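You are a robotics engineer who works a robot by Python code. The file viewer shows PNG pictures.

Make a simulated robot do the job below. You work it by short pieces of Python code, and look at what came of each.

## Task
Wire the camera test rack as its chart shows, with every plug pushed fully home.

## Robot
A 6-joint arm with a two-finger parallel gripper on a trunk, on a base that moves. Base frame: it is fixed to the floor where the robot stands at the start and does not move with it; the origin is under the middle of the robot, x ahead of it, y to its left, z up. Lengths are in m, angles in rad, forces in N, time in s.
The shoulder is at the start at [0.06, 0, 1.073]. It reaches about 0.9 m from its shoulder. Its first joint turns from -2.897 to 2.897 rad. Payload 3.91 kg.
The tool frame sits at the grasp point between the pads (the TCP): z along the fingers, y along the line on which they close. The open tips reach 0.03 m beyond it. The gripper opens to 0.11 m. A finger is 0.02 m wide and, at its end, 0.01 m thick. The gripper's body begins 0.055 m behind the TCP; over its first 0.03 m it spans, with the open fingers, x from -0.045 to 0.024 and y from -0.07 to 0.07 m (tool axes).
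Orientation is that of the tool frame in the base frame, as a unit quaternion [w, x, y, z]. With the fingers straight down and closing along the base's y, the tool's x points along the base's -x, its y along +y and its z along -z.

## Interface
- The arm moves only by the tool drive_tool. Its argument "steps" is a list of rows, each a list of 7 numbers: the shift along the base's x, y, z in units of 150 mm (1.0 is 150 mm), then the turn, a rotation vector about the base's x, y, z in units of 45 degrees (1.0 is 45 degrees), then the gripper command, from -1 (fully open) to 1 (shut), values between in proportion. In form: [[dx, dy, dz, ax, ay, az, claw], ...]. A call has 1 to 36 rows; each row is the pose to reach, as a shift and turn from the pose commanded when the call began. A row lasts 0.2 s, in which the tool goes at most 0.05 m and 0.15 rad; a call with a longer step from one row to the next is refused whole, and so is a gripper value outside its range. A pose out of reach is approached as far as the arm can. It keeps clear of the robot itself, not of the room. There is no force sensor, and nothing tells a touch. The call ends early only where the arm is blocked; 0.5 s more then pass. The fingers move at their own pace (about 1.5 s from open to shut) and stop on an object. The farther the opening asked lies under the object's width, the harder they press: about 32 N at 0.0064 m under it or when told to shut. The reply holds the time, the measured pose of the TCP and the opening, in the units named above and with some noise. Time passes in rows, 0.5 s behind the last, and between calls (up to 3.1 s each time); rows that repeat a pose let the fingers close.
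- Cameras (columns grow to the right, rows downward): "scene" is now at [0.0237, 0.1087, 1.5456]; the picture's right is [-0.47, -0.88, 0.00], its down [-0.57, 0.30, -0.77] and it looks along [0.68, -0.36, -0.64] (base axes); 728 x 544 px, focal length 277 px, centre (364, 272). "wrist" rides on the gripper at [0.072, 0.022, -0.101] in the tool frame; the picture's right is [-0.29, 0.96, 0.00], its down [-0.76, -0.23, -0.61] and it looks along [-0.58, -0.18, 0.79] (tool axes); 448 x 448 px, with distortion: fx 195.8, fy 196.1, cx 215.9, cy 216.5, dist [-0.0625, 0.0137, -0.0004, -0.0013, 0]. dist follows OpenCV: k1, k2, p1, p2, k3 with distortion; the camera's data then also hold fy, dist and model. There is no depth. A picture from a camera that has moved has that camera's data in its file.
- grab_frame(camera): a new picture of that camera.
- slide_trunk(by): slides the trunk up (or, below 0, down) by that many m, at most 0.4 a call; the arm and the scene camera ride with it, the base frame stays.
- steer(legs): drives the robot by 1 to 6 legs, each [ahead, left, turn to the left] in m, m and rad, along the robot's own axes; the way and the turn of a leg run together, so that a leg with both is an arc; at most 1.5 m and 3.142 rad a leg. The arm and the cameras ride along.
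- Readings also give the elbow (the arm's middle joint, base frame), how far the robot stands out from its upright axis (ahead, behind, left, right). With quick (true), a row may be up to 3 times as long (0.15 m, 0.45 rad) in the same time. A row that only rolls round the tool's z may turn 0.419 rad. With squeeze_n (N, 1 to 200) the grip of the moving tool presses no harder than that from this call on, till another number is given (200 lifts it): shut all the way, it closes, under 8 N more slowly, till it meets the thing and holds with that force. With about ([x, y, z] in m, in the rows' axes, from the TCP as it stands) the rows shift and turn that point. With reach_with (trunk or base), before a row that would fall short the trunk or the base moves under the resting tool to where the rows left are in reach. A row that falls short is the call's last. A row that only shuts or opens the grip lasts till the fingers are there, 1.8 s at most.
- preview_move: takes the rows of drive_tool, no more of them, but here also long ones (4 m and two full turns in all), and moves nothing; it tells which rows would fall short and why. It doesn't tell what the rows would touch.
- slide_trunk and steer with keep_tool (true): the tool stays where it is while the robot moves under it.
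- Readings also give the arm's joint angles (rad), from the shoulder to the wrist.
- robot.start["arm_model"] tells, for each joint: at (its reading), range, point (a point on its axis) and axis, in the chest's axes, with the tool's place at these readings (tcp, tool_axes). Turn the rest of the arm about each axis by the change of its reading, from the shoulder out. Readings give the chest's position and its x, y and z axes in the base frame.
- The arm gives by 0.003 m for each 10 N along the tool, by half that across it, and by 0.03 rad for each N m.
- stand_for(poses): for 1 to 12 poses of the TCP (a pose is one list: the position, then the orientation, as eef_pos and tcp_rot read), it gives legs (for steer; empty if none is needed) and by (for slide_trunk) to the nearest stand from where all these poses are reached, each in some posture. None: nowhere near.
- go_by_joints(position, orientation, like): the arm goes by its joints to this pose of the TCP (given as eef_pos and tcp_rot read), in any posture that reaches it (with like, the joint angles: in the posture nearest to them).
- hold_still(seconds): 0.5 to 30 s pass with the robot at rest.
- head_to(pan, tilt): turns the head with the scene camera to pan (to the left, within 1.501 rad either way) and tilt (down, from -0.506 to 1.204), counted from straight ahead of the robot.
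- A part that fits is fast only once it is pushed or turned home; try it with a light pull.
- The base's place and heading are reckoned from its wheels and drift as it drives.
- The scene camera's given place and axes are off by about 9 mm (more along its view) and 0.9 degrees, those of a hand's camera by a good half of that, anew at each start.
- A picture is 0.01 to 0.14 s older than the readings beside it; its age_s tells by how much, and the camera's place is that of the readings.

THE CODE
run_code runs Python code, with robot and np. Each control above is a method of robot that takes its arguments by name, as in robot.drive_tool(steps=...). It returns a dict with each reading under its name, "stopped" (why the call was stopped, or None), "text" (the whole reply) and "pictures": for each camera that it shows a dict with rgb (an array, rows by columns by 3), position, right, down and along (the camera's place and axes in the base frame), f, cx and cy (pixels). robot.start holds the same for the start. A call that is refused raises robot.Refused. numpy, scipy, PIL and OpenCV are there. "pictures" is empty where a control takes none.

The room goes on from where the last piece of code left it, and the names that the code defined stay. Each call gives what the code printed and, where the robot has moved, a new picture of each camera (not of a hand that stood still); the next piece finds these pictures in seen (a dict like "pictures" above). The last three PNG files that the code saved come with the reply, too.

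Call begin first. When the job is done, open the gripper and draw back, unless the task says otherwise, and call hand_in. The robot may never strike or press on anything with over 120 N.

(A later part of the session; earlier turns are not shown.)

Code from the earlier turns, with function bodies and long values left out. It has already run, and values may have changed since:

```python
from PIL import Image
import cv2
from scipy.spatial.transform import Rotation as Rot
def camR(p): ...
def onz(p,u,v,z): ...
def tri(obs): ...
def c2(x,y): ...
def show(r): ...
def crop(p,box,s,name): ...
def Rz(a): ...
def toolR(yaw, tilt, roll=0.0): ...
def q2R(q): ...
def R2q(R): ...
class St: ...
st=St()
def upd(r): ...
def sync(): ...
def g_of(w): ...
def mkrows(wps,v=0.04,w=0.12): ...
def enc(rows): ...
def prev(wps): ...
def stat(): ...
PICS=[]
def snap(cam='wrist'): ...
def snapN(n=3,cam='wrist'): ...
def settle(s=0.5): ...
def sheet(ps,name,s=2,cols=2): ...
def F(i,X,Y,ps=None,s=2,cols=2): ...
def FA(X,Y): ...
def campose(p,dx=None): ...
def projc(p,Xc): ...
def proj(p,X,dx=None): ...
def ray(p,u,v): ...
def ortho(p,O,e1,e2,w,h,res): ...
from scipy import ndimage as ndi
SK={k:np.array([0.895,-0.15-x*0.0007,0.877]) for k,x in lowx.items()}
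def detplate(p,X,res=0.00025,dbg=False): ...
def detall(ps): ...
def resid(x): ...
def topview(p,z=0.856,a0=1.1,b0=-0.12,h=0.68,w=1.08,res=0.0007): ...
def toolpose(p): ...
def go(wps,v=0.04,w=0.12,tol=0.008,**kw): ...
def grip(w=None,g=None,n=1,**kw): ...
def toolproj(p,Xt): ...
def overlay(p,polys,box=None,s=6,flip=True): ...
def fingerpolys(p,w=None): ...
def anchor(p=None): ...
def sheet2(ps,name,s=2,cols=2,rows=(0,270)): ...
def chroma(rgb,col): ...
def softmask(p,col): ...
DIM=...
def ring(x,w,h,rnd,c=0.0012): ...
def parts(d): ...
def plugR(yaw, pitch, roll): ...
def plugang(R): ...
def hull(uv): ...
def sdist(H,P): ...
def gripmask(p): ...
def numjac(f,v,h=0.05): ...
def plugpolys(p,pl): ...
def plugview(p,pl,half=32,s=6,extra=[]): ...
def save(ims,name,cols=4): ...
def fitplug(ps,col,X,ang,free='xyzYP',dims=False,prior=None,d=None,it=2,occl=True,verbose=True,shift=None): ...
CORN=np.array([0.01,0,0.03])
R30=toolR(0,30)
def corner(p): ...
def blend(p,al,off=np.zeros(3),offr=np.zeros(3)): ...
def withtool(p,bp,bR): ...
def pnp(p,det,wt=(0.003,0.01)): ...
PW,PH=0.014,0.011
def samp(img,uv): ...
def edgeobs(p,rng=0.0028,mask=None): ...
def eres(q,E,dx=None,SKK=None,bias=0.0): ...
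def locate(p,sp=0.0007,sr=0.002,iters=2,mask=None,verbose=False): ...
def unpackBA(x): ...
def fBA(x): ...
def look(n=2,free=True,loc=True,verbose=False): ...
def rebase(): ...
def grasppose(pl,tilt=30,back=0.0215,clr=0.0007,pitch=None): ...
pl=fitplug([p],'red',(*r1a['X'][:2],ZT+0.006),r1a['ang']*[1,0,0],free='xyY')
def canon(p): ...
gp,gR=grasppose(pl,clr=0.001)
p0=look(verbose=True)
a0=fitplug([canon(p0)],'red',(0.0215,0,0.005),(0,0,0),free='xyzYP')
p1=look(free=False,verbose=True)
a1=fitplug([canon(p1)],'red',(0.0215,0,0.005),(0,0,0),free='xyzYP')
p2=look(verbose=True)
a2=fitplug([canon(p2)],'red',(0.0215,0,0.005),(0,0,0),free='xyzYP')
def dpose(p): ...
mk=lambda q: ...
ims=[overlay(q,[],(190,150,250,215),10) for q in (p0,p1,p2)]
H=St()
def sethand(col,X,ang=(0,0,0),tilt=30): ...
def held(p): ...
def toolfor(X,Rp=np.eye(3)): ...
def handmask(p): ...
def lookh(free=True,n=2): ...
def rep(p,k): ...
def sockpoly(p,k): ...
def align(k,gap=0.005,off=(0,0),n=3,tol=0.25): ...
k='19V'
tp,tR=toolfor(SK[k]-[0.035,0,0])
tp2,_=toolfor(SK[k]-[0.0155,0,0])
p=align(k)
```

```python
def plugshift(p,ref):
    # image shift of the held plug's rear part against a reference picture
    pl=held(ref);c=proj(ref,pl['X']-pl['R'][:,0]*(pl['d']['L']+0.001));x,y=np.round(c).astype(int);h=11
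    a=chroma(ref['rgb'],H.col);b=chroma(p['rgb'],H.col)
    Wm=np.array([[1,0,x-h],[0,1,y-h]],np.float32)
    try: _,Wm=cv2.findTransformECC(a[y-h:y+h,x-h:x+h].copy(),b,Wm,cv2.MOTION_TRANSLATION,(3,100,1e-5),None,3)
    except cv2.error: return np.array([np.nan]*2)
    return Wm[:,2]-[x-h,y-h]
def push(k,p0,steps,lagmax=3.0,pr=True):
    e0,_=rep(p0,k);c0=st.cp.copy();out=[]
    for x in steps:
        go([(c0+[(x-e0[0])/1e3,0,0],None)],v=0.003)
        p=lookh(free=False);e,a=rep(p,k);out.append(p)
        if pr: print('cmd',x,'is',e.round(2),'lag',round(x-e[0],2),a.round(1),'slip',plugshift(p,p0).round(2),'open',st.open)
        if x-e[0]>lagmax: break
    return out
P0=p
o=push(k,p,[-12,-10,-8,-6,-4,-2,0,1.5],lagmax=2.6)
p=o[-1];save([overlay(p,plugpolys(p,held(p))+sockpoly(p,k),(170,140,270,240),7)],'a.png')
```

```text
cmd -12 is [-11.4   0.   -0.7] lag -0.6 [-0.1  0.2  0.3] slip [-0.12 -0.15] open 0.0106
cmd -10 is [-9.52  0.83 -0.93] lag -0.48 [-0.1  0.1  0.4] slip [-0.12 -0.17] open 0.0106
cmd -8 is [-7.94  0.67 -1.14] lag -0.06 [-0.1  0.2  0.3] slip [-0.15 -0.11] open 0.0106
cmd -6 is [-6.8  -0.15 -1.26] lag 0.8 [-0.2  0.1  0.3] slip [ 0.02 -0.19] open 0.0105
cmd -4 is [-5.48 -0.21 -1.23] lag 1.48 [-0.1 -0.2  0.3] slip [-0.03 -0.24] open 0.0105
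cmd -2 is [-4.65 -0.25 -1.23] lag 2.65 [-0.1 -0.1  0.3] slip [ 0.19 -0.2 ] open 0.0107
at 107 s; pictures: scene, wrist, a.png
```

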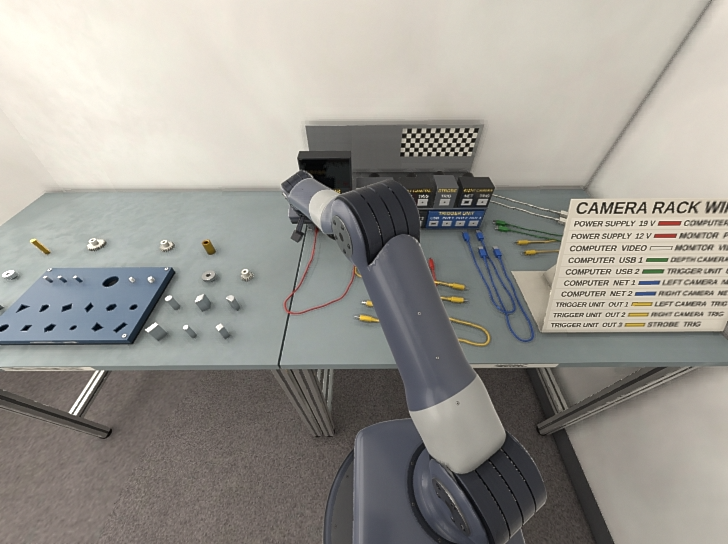

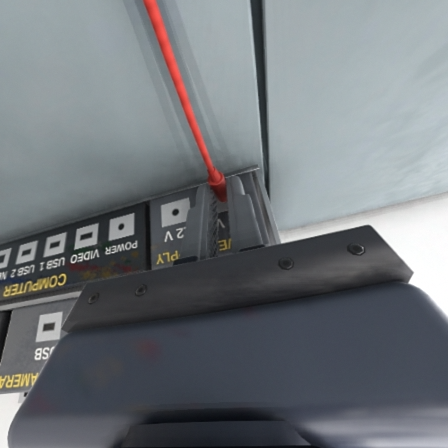

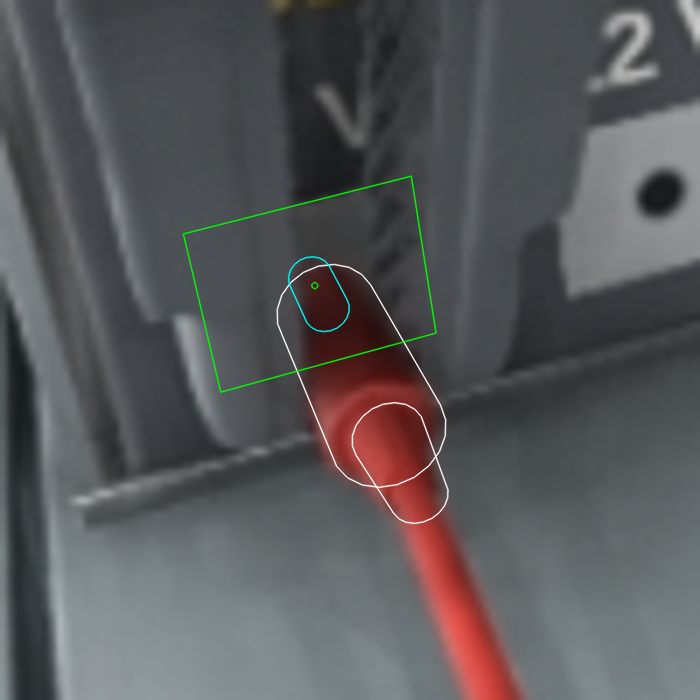

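```python
def more(k,ref,steps,x0,lagmax=6.5):
    out=[];x=x0
    for s_ in steps:
        go([(st.cp+[s_/1e3,0,0],None)],v=0.003);x+=s_
        p=lookh(free=False);e,a=rep(p,k);out.append(p)
        print('cmd',round(x,1),'is',e.round(2),'lag',round(x-e[0],2),a.round(1),'slip',plugshift(p,ref).round(2),'open',st.open,'read-loc',((toolpose(PICS[p['id']])[0]-toolpose(p)[0])*1e3).round(1))
        if x-e[0]>lagmax: break
    return out
o=more(k,P0,[1.5,1.5,1.5,1.5],-2,5.5)
p=o[-1];save([overlay(p,plugpolys(p,held(p))+sockpoly(p,k),(170,140,270,240),7)],'a.png')
```

```text
cmd -0.5 is [-3.64 -0.29 -1.23] lag 3.14 [-0.1 -0.4  0.2] slip [ 0.14 -0.24] open 0.0107 read-loc [0.2 0.9 0.6]
cmd 1.0 is [-3.19 -0.27 -1.23] lag 4.19 [-0.1 -0.4  0.2] slip [ 0.15 -0.26] open 0.0107 read-loc [0.3 0.9 0.6]
cmd 2.5 is [-2.48 -0.3  -1.29] lag 4.98 [-0.1 -0.5  0.2] slip [ 0.17 -0.22] open 0.0107 read-loc [-0.3  1.2  0.1]
cmd 4.0 is [ 1.18 -0.37 -1.38] lag 2.82 [-0.2 -0.4  0.2] slip [ 0.16 -0.28] open 0.0107 read-loc [0.2 0.2 0.3]
at 109 s; pictures: scene, wrist, a.png
```

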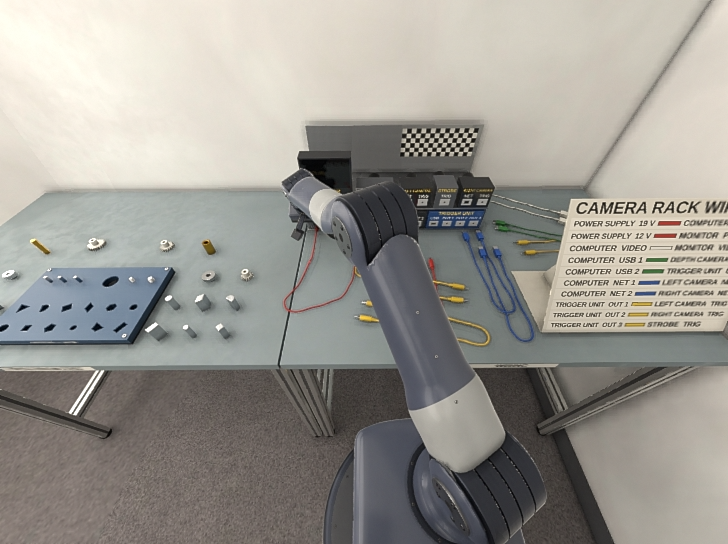

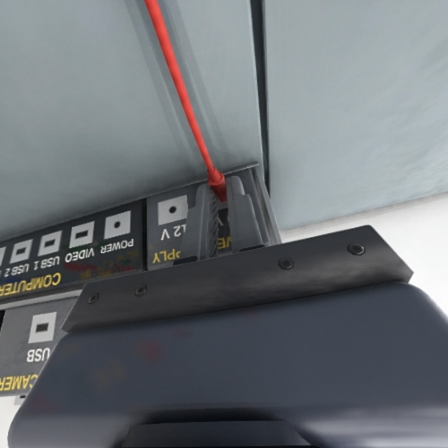

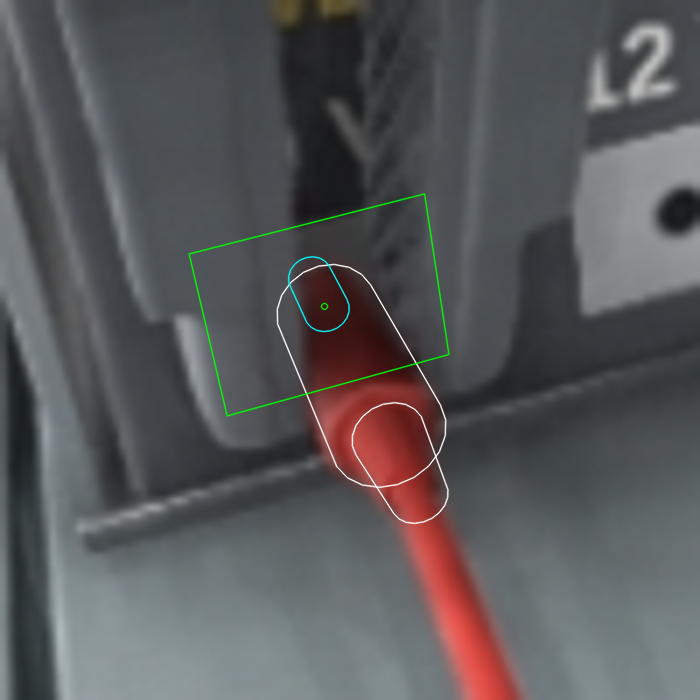

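```python
o=more(k,P0,[1.2,1.2,1.2],4.0,5.5)
```

```text
cmd 5.2 is [ 1.62 -0.41 -1.35] lag 3.58 [-0.2 -0.5  0.1] slip [ 0.25 -0.2 ] open 0.0107 read-loc [-0.2 -0.5  0.4]
cmd 6.4 is [ 1.6  -0.4  -1.34] lag 4.8 [-0.2 -0.6  0.1] slip [ 0.21 -0.22] open 0.0107 read-loc [-0.2 -0.5  0.4]
cmd 7.6 is [ 1.57 -0.37 -1.35] lag 6.03 [-0.2 -0.7  0. ] slip [ 0.12 -0.31] open 0.0107 read-loc [-0.7  0.4  0.7]
at 111 s; pictures: scene, wrist
```

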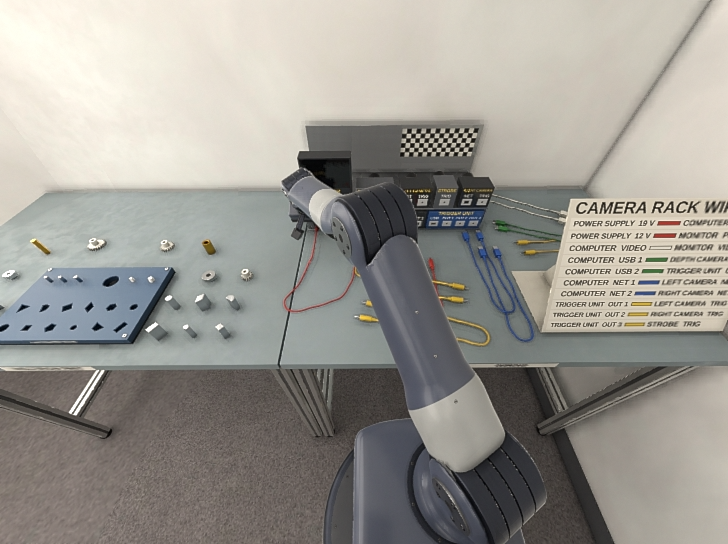

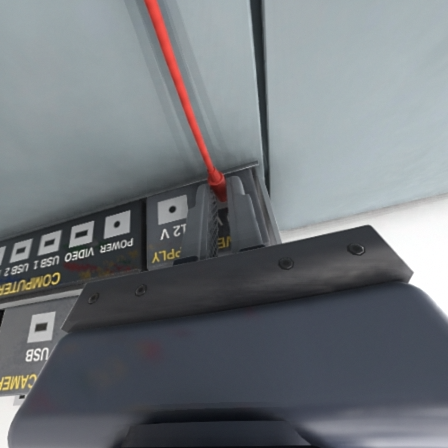

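```python
o=more(k,P0,[-6.0,-1.5,1.5],7.6,9)
grip(0.022);
pa=look(free=False,verbose=True);aa=fitplug([canon(pa)],'red',(0.018,0,0.0058),(0,0,0),free='xyzYP')
go([(st.cp+[-0.012,0,0.025],None),(st.cp+[-0.04,0,0.06],None)],v=0.012)
go([((0.815,-0.215,0.945),toolR(40,5),g_of(0.08))]);pb=look(verbose=True)
go([((0.815,-0.17,0.945),toolR(-45,5))]);pc=look(verbose=True)
ww=fitplug([pa,pb,pc],'red',SK[k],(0,0,0),free='xyzYP');print((ww['X']-SK[k])*1e3)
home=dict(ww,X=SK[k],R=np.eye(3))
save([plugview(q,home,30,9,sockpoly(q,k)) for q in (pa,pb,pc)],'a.png')
```

```text
cmd 1.6 is [ 1.56 -0.36 -1.31] lag 0.04 [-0.2 -0.3  0.1] slip [ 0.12 -0.27] open 0.0107 read-loc [0.2 1.5 0.1]
cmd 0.1 is [ 1.5  -0.34 -1.23] lag -1.4 [-0.2  0.1  0.2] slip [ 0.15 -0.29] open 0.0107 read-loc [ 0.  -0.2  0.2]
cmd 1.6 is [ 1.58 -0.39 -1.25] lag 0.02 [-0.1  0.   0.3] slip [ 0.19 -0.25] open 0.0107 read-loc [-0.9 -1.2  0.7]
loc n 181 med 0.06 d [-0.53  1.12  0.1 ] [-0.16  0.01 -0.1 ] bias 0.09
red X [16.2   0.92  5.86] ang [-0.1  0.1  0. ] {} rms 0.133 views 1 sh []
loc n 127 med 0.06 d [ 0.06  0.26 -0.11] [ 0.07 -0.   -0.03] bias 0.12
loc n 21 med 0.03 d [ 0.01  0.61 -0.42] [0.02 0.02 0.03] bias 0.11
red X [ 893.99 -190.78  878.76] ang [-0.   0.4  0. ] {} rms 0.125 views 3 sh [-0.4  0.3 -0.3 -0.1 -0.1  0.2]
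[0.0204 0.9681 0.6021]
at 119 s; pictures: scene, wrist, a.png
```

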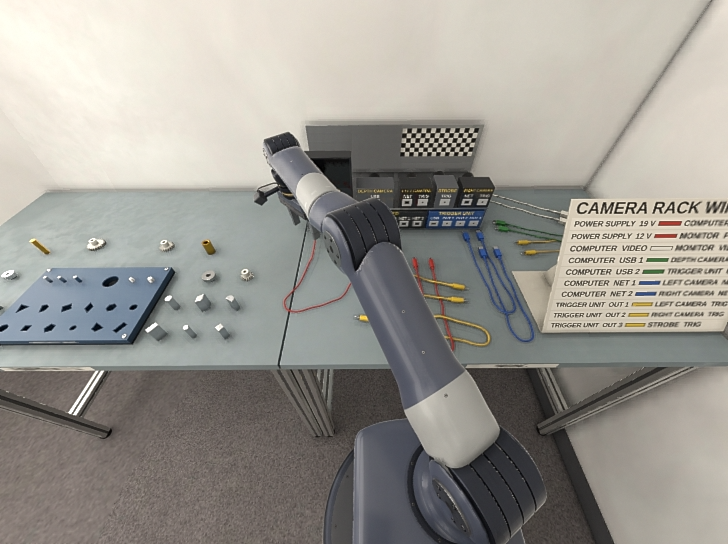

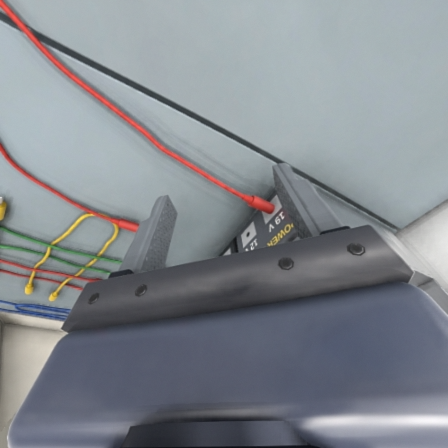

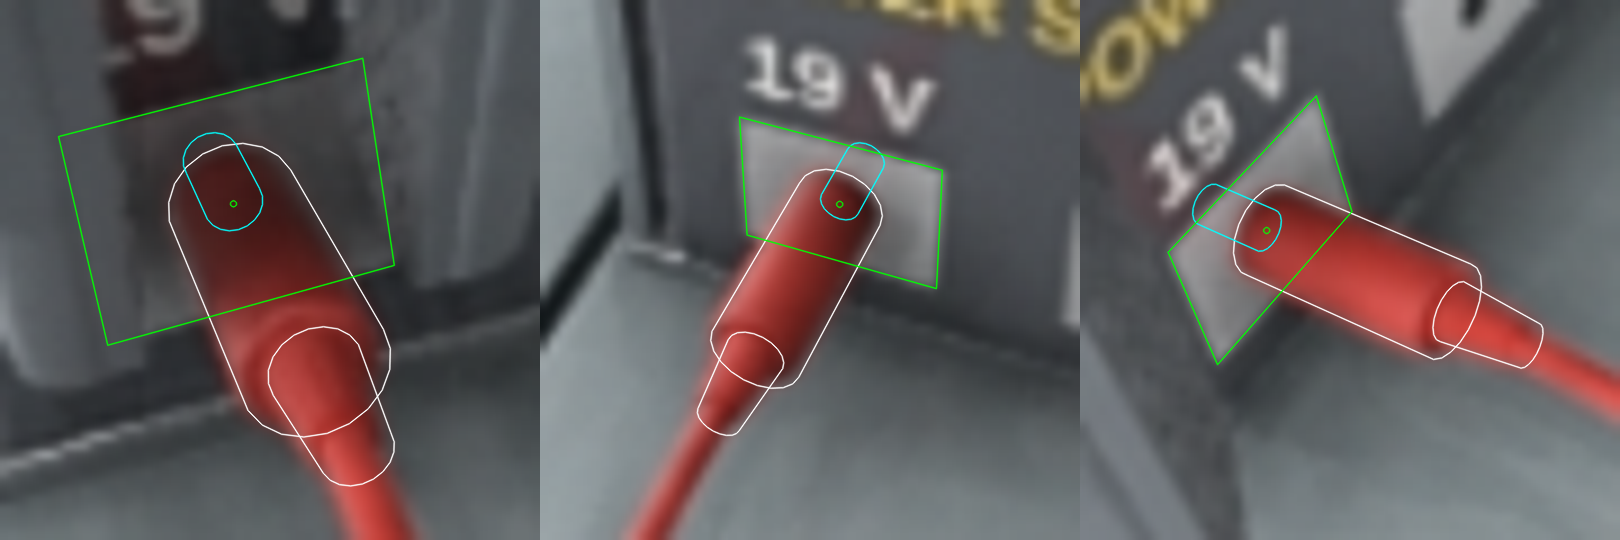

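```python
ZL=0.8517
def grid(im,a0,b0,res,step=0.05):
    im=im.copy();h,w=im.shape[:2]
    for a in np.arange(np.floor(a0/step)*step,a0-h*res,-step):
        y=int(round((a0-a)/res));cv2.line(im,(0,y),(8,y),(255,255,255),1);cv2.putText(im,'%.2f'%a,(10,y+4),0,0.42,(255,255,255),1,cv2.LINE_AA)
        for b in np.arange(np.floor(b0/step)*step,b0-w*res,-step):
            x=int(round((b0-b)/res));cv2.drawMarker(im,(x,y),(255,255,255),0,5,1)
    for b in np.arange(np.floor(b0/step)*step,b0-w*res,-step):
        x=int(round((b0-b)/res));cv2.putText(im,'%.2f'%b,(x-20,h-5),0,0.42,(255,255,255),1,cv2.LINE_AA)
    return im
def mosaic(ps,a0=0.92,a1=0.44,b0=-0.05,b1=-0.85,res=0.0007,z=0.856,gr=True):
    w=b0-b1;h=a0-a1;i,j=np.meshgrid(np.arange(int(round(w/res))),np.arange(int(round(h/res))))
    X=np.stack([a0-j*res,b0-i*res,np.full(i.shape,z)],-1);best=np.zeros(i.shape);out=np.zeros(i.shape+(3,),np.uint8)
    for p in ps:
        o,Rc=campose(p);Xc=(X-o)@Rc;uv=np.clip(projc(p,Xc),-50,2000).astype(np.float32)
        val=(~ndi.binary_dilation(gripmask(p),iterations=3)).astype(np.float32)
        v=cv2.remap(val,uv[...,0],uv[...,1],cv2.INTER_LINEAR)>0.99;v&=(Xc[...,2]>0.02)&(np.hypot(Xc[...,0],Xc[...,1])<2*Xc[...,2])
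        d=np.linalg.norm(X-o,axis=-1);sc=v*(o[2]-z)/d**3*p['f']
        im=cv2.remap(p['rgb'],uv[...,0],uv[...,1],cv2.INTER_CUBIC);m=sc>best;out[m]=im[m];best[m]=sc[m]
    return grid(out,a0,b0,res) if gr else out
def survey(pts,z=1.03,tilt=0,yaw=0,g=-1.0):
    out=[]
    for a,b in pts:
        go([((a,b,z),toolR(yaw,tilt),g)]);out.append(look(n=1))
    return out
go([(st.cp+[-0.04,0,0.05],None)])
sv=survey([(0.79,-0.27),(0.79,-0.47)])
Image.fromarray(mosaic(sv,b1=-0.75)).save('a.png')
```

```text
at 123 s; pictures: scene, wrist, a.png
```

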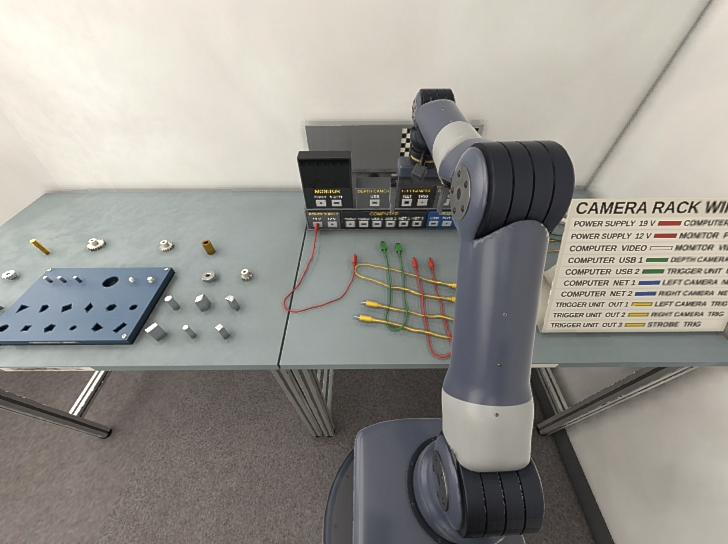

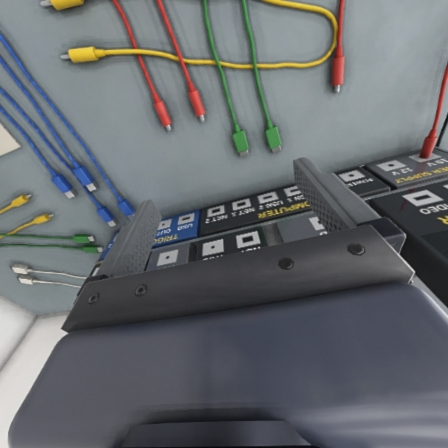

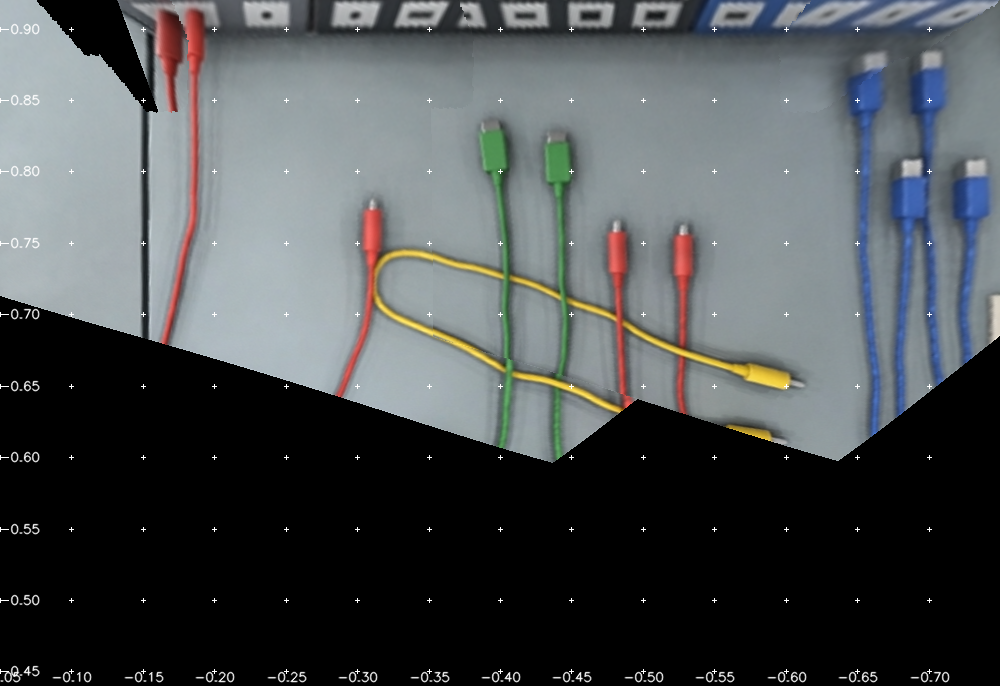

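```python
RAD={'red':0.0058,'yellow':0.0058,'green':0.0043,'blue':0.0062,'white':0.0052}
WID={'red':0.0115,'yellow':0.0115,'green':0.0165,'blue':0.0165,'white':0.021}
def gpose(X,yaw,back=0.0225,z=0.8503,tilt=30):
    R=toolR(yaw,tilt);c=np.array(X)-Rz(np.radians(yaw))[:,0]*back;c[2]=z
    return c-R@CORN,R
def hover(col,xy,yaw,tilt=30,gapw=0.016,via=0.07,h=0.02,loc=True,extra=[]):
    X=np.array([xy[0],xy[1],ZL+RAD[col]]);gp,gR=gpose(X,yaw,tilt=tilt)
    wps=[]
    if via: wps.append((gp+[0,0,via],gR,g_of(WID[col]+gapw),0.04))
    go(wps+[(gp+[0,0,h],gR,g_of(WID[col]+gapw),0.02)])
    if abs(st.open-WID[col]-gapw)>0.002: grip(WID[col]+gapw)
    p=look(loc=loc);pl=fitplug([p],col,X,(yaw,0,0),free='xyY')
    pl2=fitplug([p]+extra,col,pl['X'],pl['ang'],free='xyzYP' if DIM[col]['round'] else 'xyzYPR',it=1)
    H.hp=p;H.pl=pl;H.tilt=tilt;H.pl2=pl2
    return p,pl
def take(pl=None,back=0.0225,z=0.8503,lift=0.022,loc=True):
    pl=pl or H.pl;col=pl['col'];tilt=H.tilt;Rt=toolR(0,tilt)
    d=toolpose(H.hp)[0]-H.hp['cp'];d[2]=0
    gp,gR=gpose(pl['X']-d,pl['ang'][0],back,z,tilt)
    go([(gp+[0,0,0.012],gR),(gp+[0,0,0.004],gR),(gp,gR)],v=0.008)
    p0=look(free=False,loc=loc);cz=corner(p0)[2]
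    cn=lambda p:withtool({k:v for k,v in p.items() if k!='gm'},-Rt@CORN,Rt)
    zz=RAD[col]-max(0,z-0.8503)-0.0002
    a0=fitplug([cn(p0)],col,(back,0,zz),(0,0,0),free='xyY')
    grip(g=1.0);settle();w1=st.open
    go([(gp+[0,0,lift],gR)],v=0.008)
    p2=look(loc=False);sethand(col,(a0['X'][0]-0.0008,0.0003,zz),tilt=tilt);H.ref=p2;H.p0=p0;H.a0=a0
    print('corner z',round(cz,4),'open',w1,st.open,'shift',plugshift(p0,p2).round(2))
    return [plugview(cn(p0),a0,28,7),plugview(p2,held(p2),28,7)]
p,pl=hover('red',(0.773,-0.311),0)
ims=[plugview(p,pl,28,7)]+take()
save(ims,'a.png')
```

```text
red X [ 772.72 -310.02  857.5 ] ang [-0.8  0.   0. ] {} rms 0.096 views 1 sh []
red X [ 774.32 -310.2   856.36] ang [-0.8 -0.7  0. ] {} rms 0.092 views 1 sh []
red X [25.06 -0.24  5.6 ] ang [-0.4  0.   0. ] {} rms 0.11 views 1 sh []
corner z 0.8506 open 0.0102 0.0102 shift [-0.11  1.07]
at 129 s; pictures: scene, wrist, a.png
```

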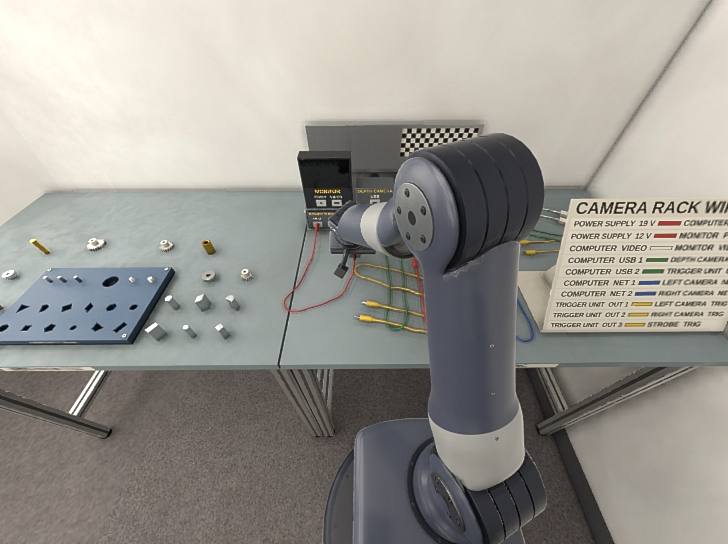

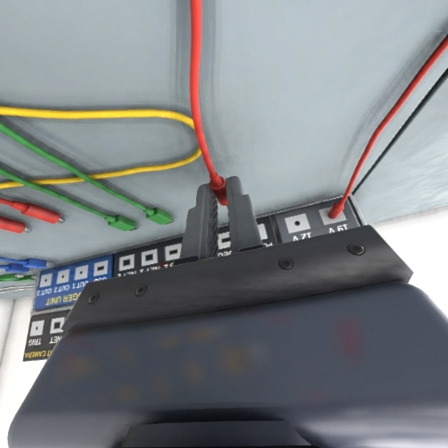

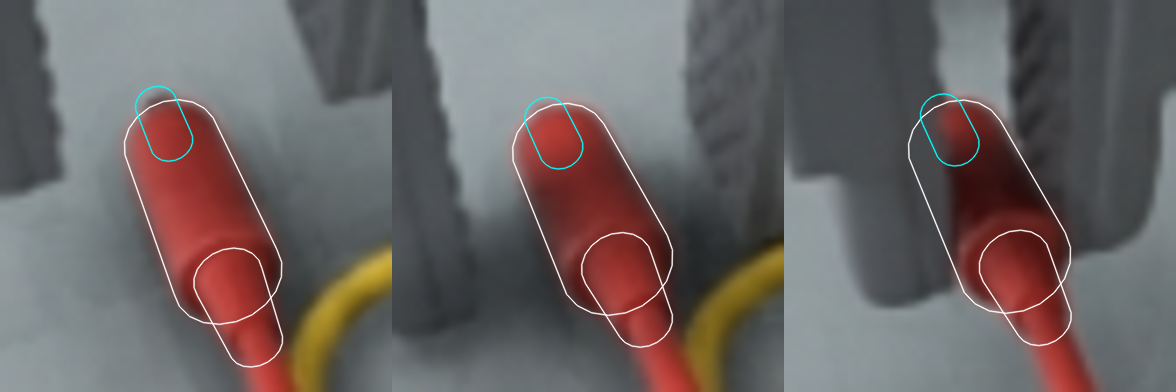

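```python
def cn(p,tilt=None):
    Rt=toolR(0,H.tilt if tilt is None else tilt);return withtool({k:v for k,v in p.items() if k!='gm'},-Rt@CORN,Rt)
def esthand(col,p0,p2,back=0.0225,zaxis=None):
    cz=corner(p0)[2];zz=(ZL+RAD[col] if zaxis is None else zaxis)-cz
    a0=fitplug([cn(p0)],col,(back,0,zz),(0,0,0),free='xyY')
    sethand(col,(a0['X'][0],0.0003,zz),tilt=H.tilt);sh=plugshift(p0,p2)
    z2=zz-0.0008*np.nan_to_num(sh[1]);sethand(col,(a0['X'][0]+0.0003,0.0003,z2),tilt=H.tilt)
    print('corner z',round(cz,4),'shift',sh.round(2),'in hand x,z',round(a0['X'][0]*1e3+0.3,1),round(z2*1e3,1),'open',st.open);H.ref=p2;H.p0=p0;H.a0=a0
    return a0
def take(pl=None,back=0.0225,z=0.8505,lift=0.022,loc=True,zaxis=None):
    pl=pl or H.pl;col=pl['col'];tilt=H.tilt
    d=toolpose(H.hp)[0]-H.hp['cp'];d[2]=0
    gp,gR=gpose(pl['X']-d,pl['ang'][0],back,z,tilt)
    go([(gp+[0,0,0.012],gR),(gp+[0,0,0.004],gR),(gp,gR)],v=0.008)
    p0=look(free=True,loc=loc)
    grip(g=1.0);settle()
    go([(gp+[0,0,lift],gR)],v=0.008)
    p2=look(loc=False);a0=esthand(col,p0,p2,back,zaxis)
    return [plugview(cn(p0),a0,28,7),plugview(p2,held(p2),28,7)]
def approach(k,wps=[],off=(0,0),pre=0.04):
    tl=DIM[H.col]['tl'];tp,tR=toolfor(SK[k]-[pre,0,0]);tp2,_=toolfor(SK[k]-[tl+0.006,0,0])
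    go(wps+[(tp,tR,None,0.02),(tp2,tR,None,0.008)])
    p=align(k,off=off,tol=0.35);H.P0=p;print('shift since pick',plugshift(p,H.ref).round(2))
    return p
def drive_in(k,maxlag=7.0,step=2.0,blocklag=3.5):
    p0=H.P0;e0,_=rep(p0,k);c0=st.cp.copy();tl=DIM[H.col]['tl']*1e3;x=-tl-1.5;last=e0[0];log=[];res='?'
    while True:
        go([(c0+[(x-e0[0])/1e3,0,0],None)],v=0.003)
        p=lookh(free=False,n=1);e,a=rep(p,k);lag=x-e[0];sl=plugshift(p,p0)
        log.append('%.1f>(%.1f %.1f %.1f|%.1f %.1f)'%(x,*e,*sl))
        prog=e[0]-last;last=e[0]
        if e[0]<-tl+3.2 and lag>blocklag: res='blocked';break
        if e[0]>-2.2 and lag>5.6 and prog<0.15: res='stop';break
        if lag>maxlag: res='maxlag';break
        if np.hypot(*np.nan_to_num(sl))>2.0: res='slip';break
        x+=step if lag<3.5 else 1.2
    print(res,' '.join(log));H.lag=lag;H.e=e;H.pl_=p;H.x=x
    return res
def letgo(k,gapw=0.010,up=True):
    go([(st.cp-[H.lag/1e3,0,0],None)],v=0.003);e1,_=rep(lookh(free=False,n=1),k)
    go([(st.cp-[0.0015,0,0],None)]);e2,_=rep(lookh(free=False,n=1),k)
    go([(st.cp+[0.0015,0,0],None)]);print('eased',e1.round(2),'light pull',e2.round(2))
    grip(WID[H.col]+gapw);pa=look(free=False)
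    go([(st.cp+[-0.006,0,0.02],None),(st.cp+[-0.035,0,0.06],None)],v=0.012)
    pb=look();ww=fitplug([pb],H.col,SK[k],(0,0,0),free='x',verbose=False);print('shoulder gap from above',((SK[k]-ww['X'])[0]*1e3).round(2))
    home=dict(ww,X=SK[k],R=np.eye(3));return [plugview(q,home,28,7,sockpoly(q,k)) for q in (pa,pb)]
esthand('red',H.p0,H.ref)
k='CPOW';p=approach(k);res=drive_in(k)
if res=='stop': save(letgo(k),'a.png')
```

```text
red X [22.64  0.08  6.93] ang [-0.4  0.   0. ] {} rms 0.114 views 1 sh []
corner z 0.8506 shift [-0.14  1.13] in hand x,z 22.9 6.0 open 0.0102
align [-15.45  -1.41   0.41] [-0.3   0.13  0.19] n 256
align [-14.53  -0.12   0.25] [-0.3   0.15  0.2 ] n 253
shift since pick [-0.1  -0.51]
stop -11.0>(-10.8 -0.2 0.3|-0.1 -0.0) -9.0>(-9.1 0.6 -0.2|-0.1 0.0) -7.0>(-7.9 -0.0 -0.4|0.1 0.5) -5.0>(-6.3 0.0 -0.4|0.1 0.5) -3.0>(-5.2 0.0 -0.4|0.0 0.4) -1.0>(-4.4 0.0 -0.4|0.0 0.4) 1.0>(-3.6 -0.0 -0.4|0.0 0.5) 2.2>(-1.0 -0.0 -0.5|0.0 0.5) 4.2>(0.4 -0.0 -0.5|0.0 0.5) 5.4>(0.4 -0.0 -0.5|0.1 0.3) 6.6>(0.4 -0.0 -0.5|0.1 0.3)
eased [ 0.47 -0.02 -0.52] light pull [ 0.47 -0.02 -0.49]
shoulder gap from above -0.52
at 142 s; pictures: scene, wrist, a.png
```

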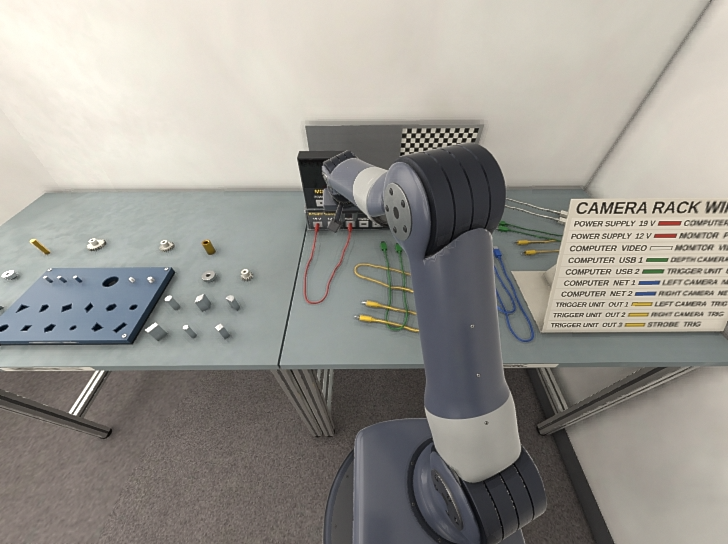

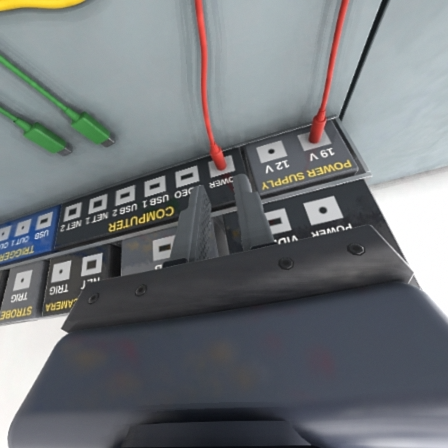

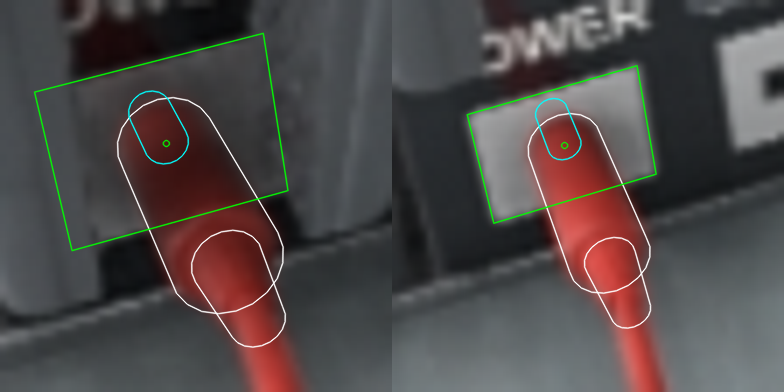

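```python
go([(st.cp+[-0.04,0,0.02],None)])
p,pl=hover('red',(0.757,-0.482),1.5)
ims=[plugview(p,pl,28,7)]+take()
save(ims,'a.png')
```

```text
red X [ 757.15 -481.13  857.5 ] ang [1.9 0.  0. ] {} rms 0.102 views 1 sh []
red X [ 758.19 -481.28  856.42] ang [ 1.6 -1.9  0. ] {} rms 0.096 views 1 sh []
red X [22.56  0.42  5.79] ang [0.1 0.  0. ] {} rms 0.119 views 1 sh []
corner z 0.8517 shift [-0.43  0.67] in hand x,z 22.9 5.3 open 0.0106
at 149 s; pictures: scene, wrist, a.png
```

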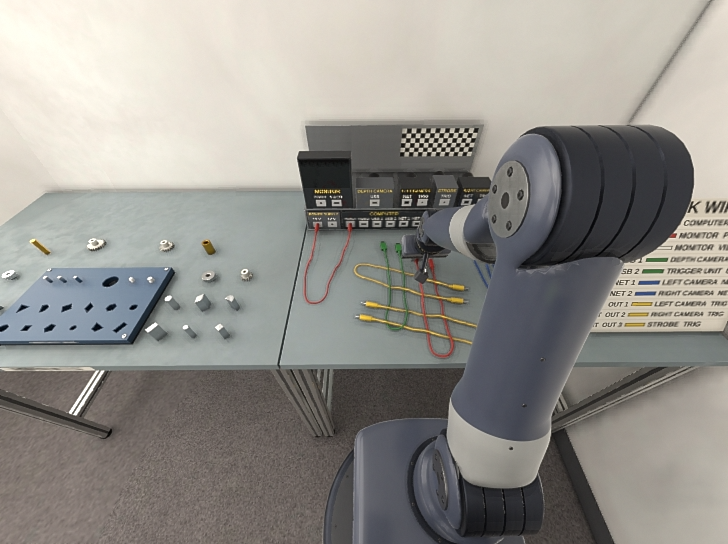

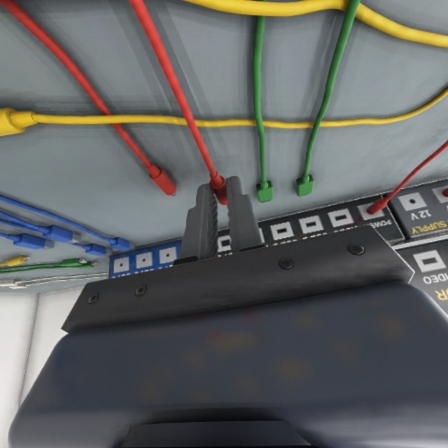

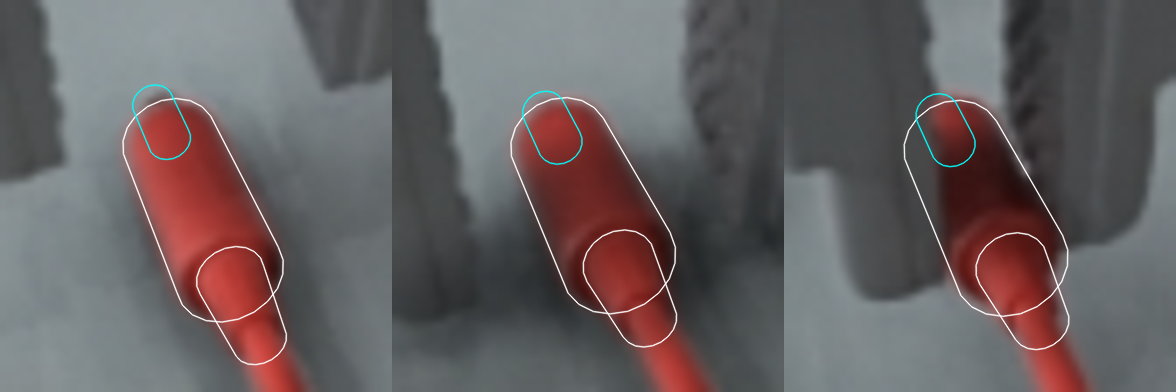

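```python
def plugshift(p,ref):
    pl=held(ref);c=proj(ref,pl['X']-pl['R'][:,0]*(pl['d']['L']+0.004));x,y=np.round(c).astype(int);h=11
    a=softmask(ref,H.col);b=softmask(p,H.col)
    Wm=np.array([[1,0,x-h],[0,1,y-h]],np.float32)
    try: _,Wm=cv2.findTransformECC(a[y-h:y+h,x-h:x+h].astype(np.float32).copy(),b.astype(np.float32),Wm,cv2.MOTION_TRANSLATION,(3,100,1e-5),None,3)
    except cv2.error: return np.array([np.nan]*2)
    return Wm[:,2]-[x-h,y-h]
def W(a,b,z,yaw=0,v=0.025,pitch=0,roll=0):
    tp,tR=toolfor((a,b,z),plugR(yaw,pitch,roll));return (tp,tR,None,v)
esthand('red',H.p0,H.ref)
k='12V';p=approach(k,[W(0.76,-0.47,0.94),W(0.78,-0.30,0.95,10),W(0.82,-0.238,0.93)]);res=drive_in(k)
if res=='stop': save(letgo(k),'a.png')
```

```text
red X [22.56  0.42  5.79] ang [0.1 0.  0. ] {} rms 0.119 views 1 sh []
corner z 0.8517 shift [-0.76 -0.17] in hand x,z 22.9 5.9 open 0.0106
align [-14.47  -0.61   0.37] [ 0.07 -0.07  0.5 ] n 229
align [-14.64   0.23   0.31] [ 0.08 -0.06  0.5 ] n 226
shift since pick [-0.27  0.49]
stop -11.0>(-11.4 0.1 1.2|-0.2 -0.2) -9.0>(-9.7 0.1 0.8|-0.2 -0.1) -7.0>(-8.5 0.2 0.7|-0.2 -0.1) -5.0>(-7.7 0.1 0.7|-0.3 -0.1) -3.0>(-6.2 0.1 0.7|-0.3 -0.2) -1.0>(-5.4 0.1 0.6|-0.2 -0.1) 0.2>(-5.0 0.1 0.7|-0.2 -0.1) 1.4>(-4.4 0.1 0.7|-0.3 -0.1) 2.6>(-1.8 0.1 0.7|-0.2 -0.1) 3.8>(-0.8 0.1 0.6|-0.3 -0.2) 5.0>(-0.4 0.1 0.6|-0.2 -0.1) 6.2>(-0.3 0.1 0.5|-0.3 -0.1)
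eased [-0.34  0.12  0.58] light pull [-0.37  0.11  0.62]
shoulder gap from above -0.64
at 166 s; pictures: scene, wrist, a.png
```

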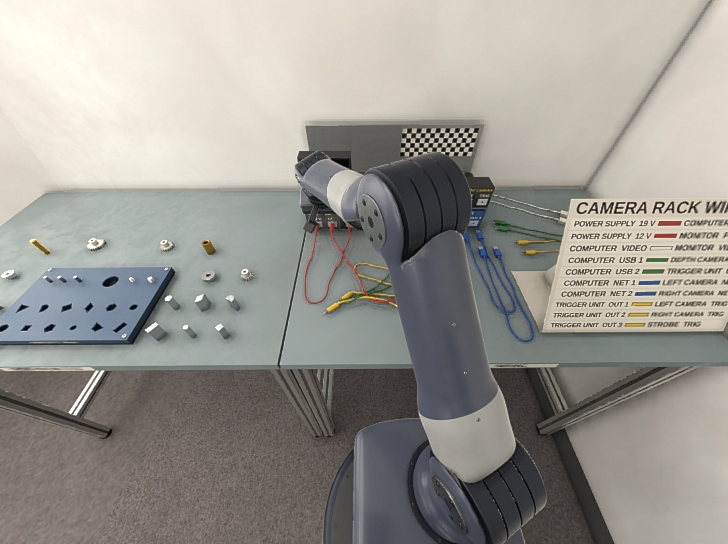

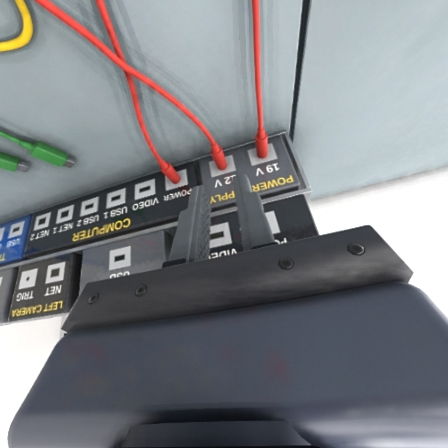

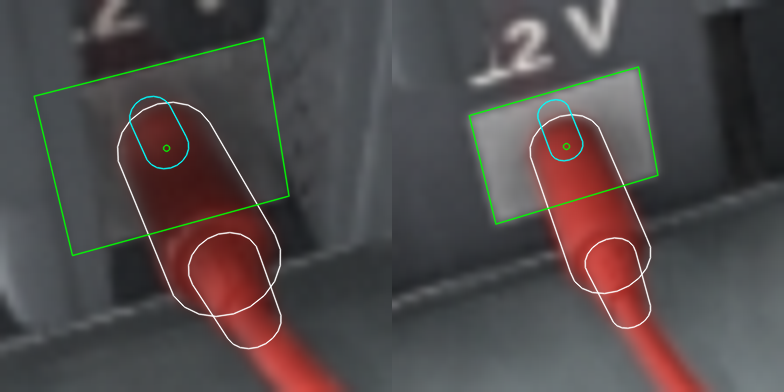

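```python
go([(st.cp+[-0.05,0,0.04],None)])
sv=survey([(0.76,-0.30),(0.76,-0.52),(0.62,-0.52),(0.62,-0.32)],z=1.02)
Image.fromarray(mosaic(sv,b0=-0.12,b1=-0.76,res=0.0005)).save('a.png')
```

```text
few edges
at 174 s; pictures: scene, wrist, a.png
```

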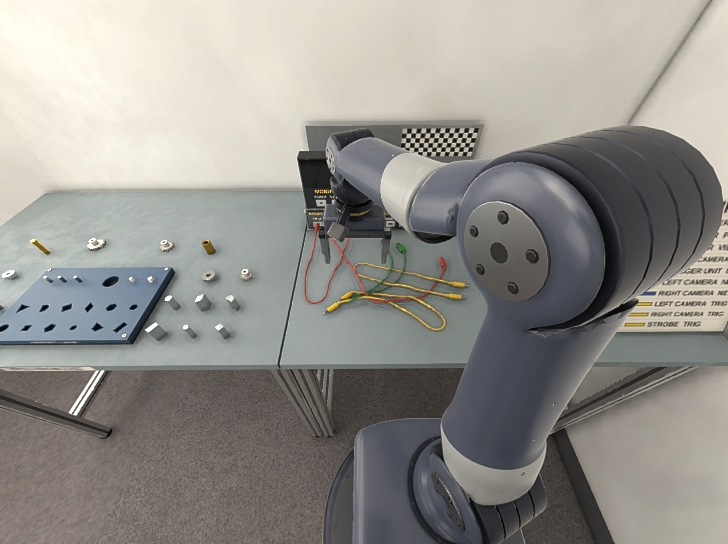

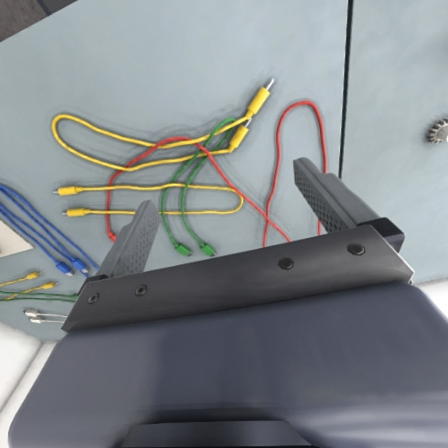

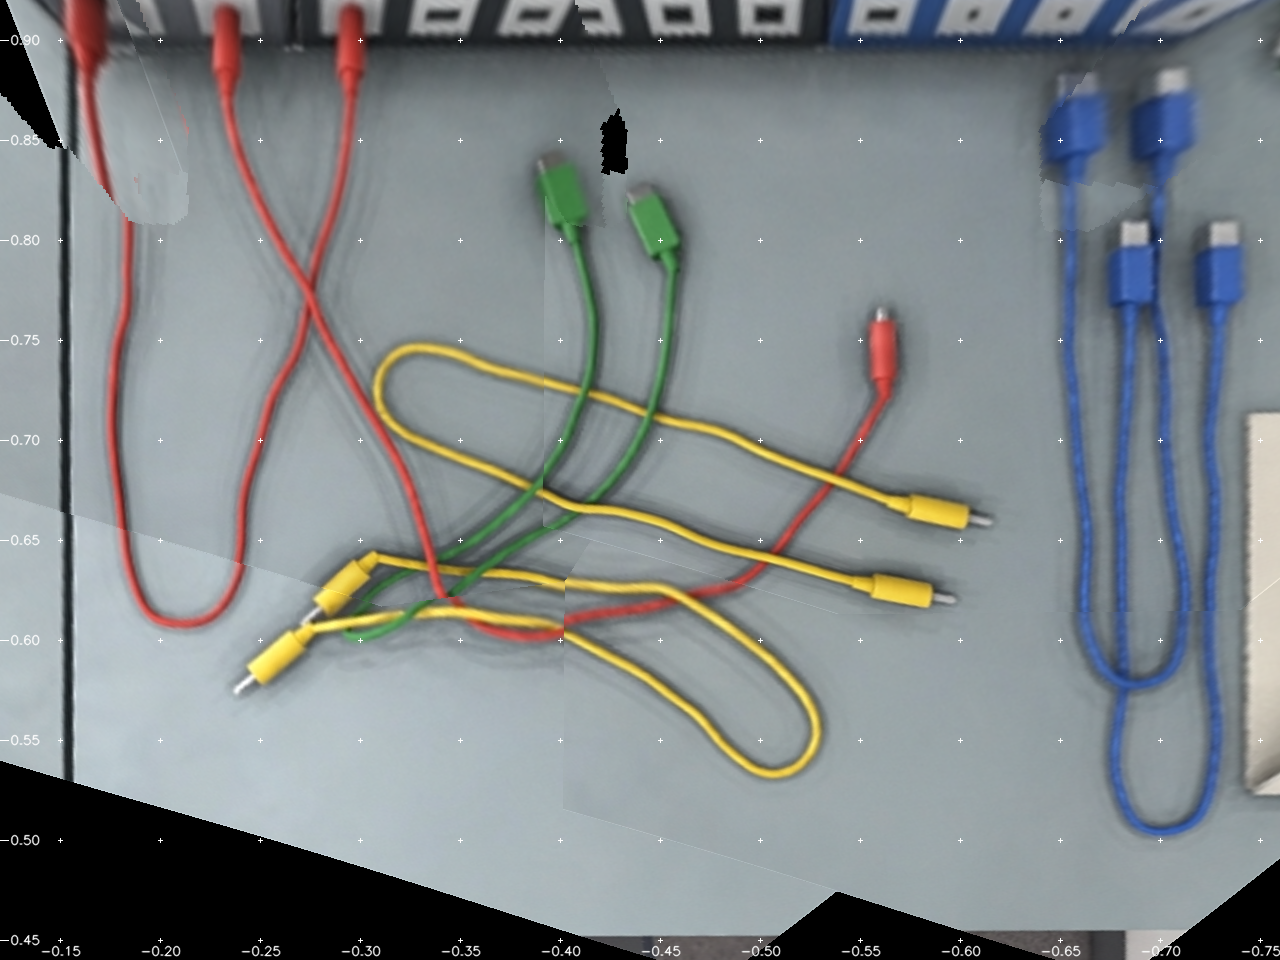

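```python
go([((0.67,-0.38,0.92),toolR(0,0))]);c1=look()
go([((0.66,-0.47,0.92),toolR(0,0))]);c2_=look()
go([((0.64,-0.37,0.915),toolR(0,35))]);c3=look()
ims=[overlay(c,[],(40,0,400,200),4) for c in (c1,c2_,c3)]
save(ims[:2],'a.png',1);save(ims[2:],'b.png',1)
```

```text
few edges
few edges
few edges
at 179 s; pictures: scene, wrist, a.png, b.png
```

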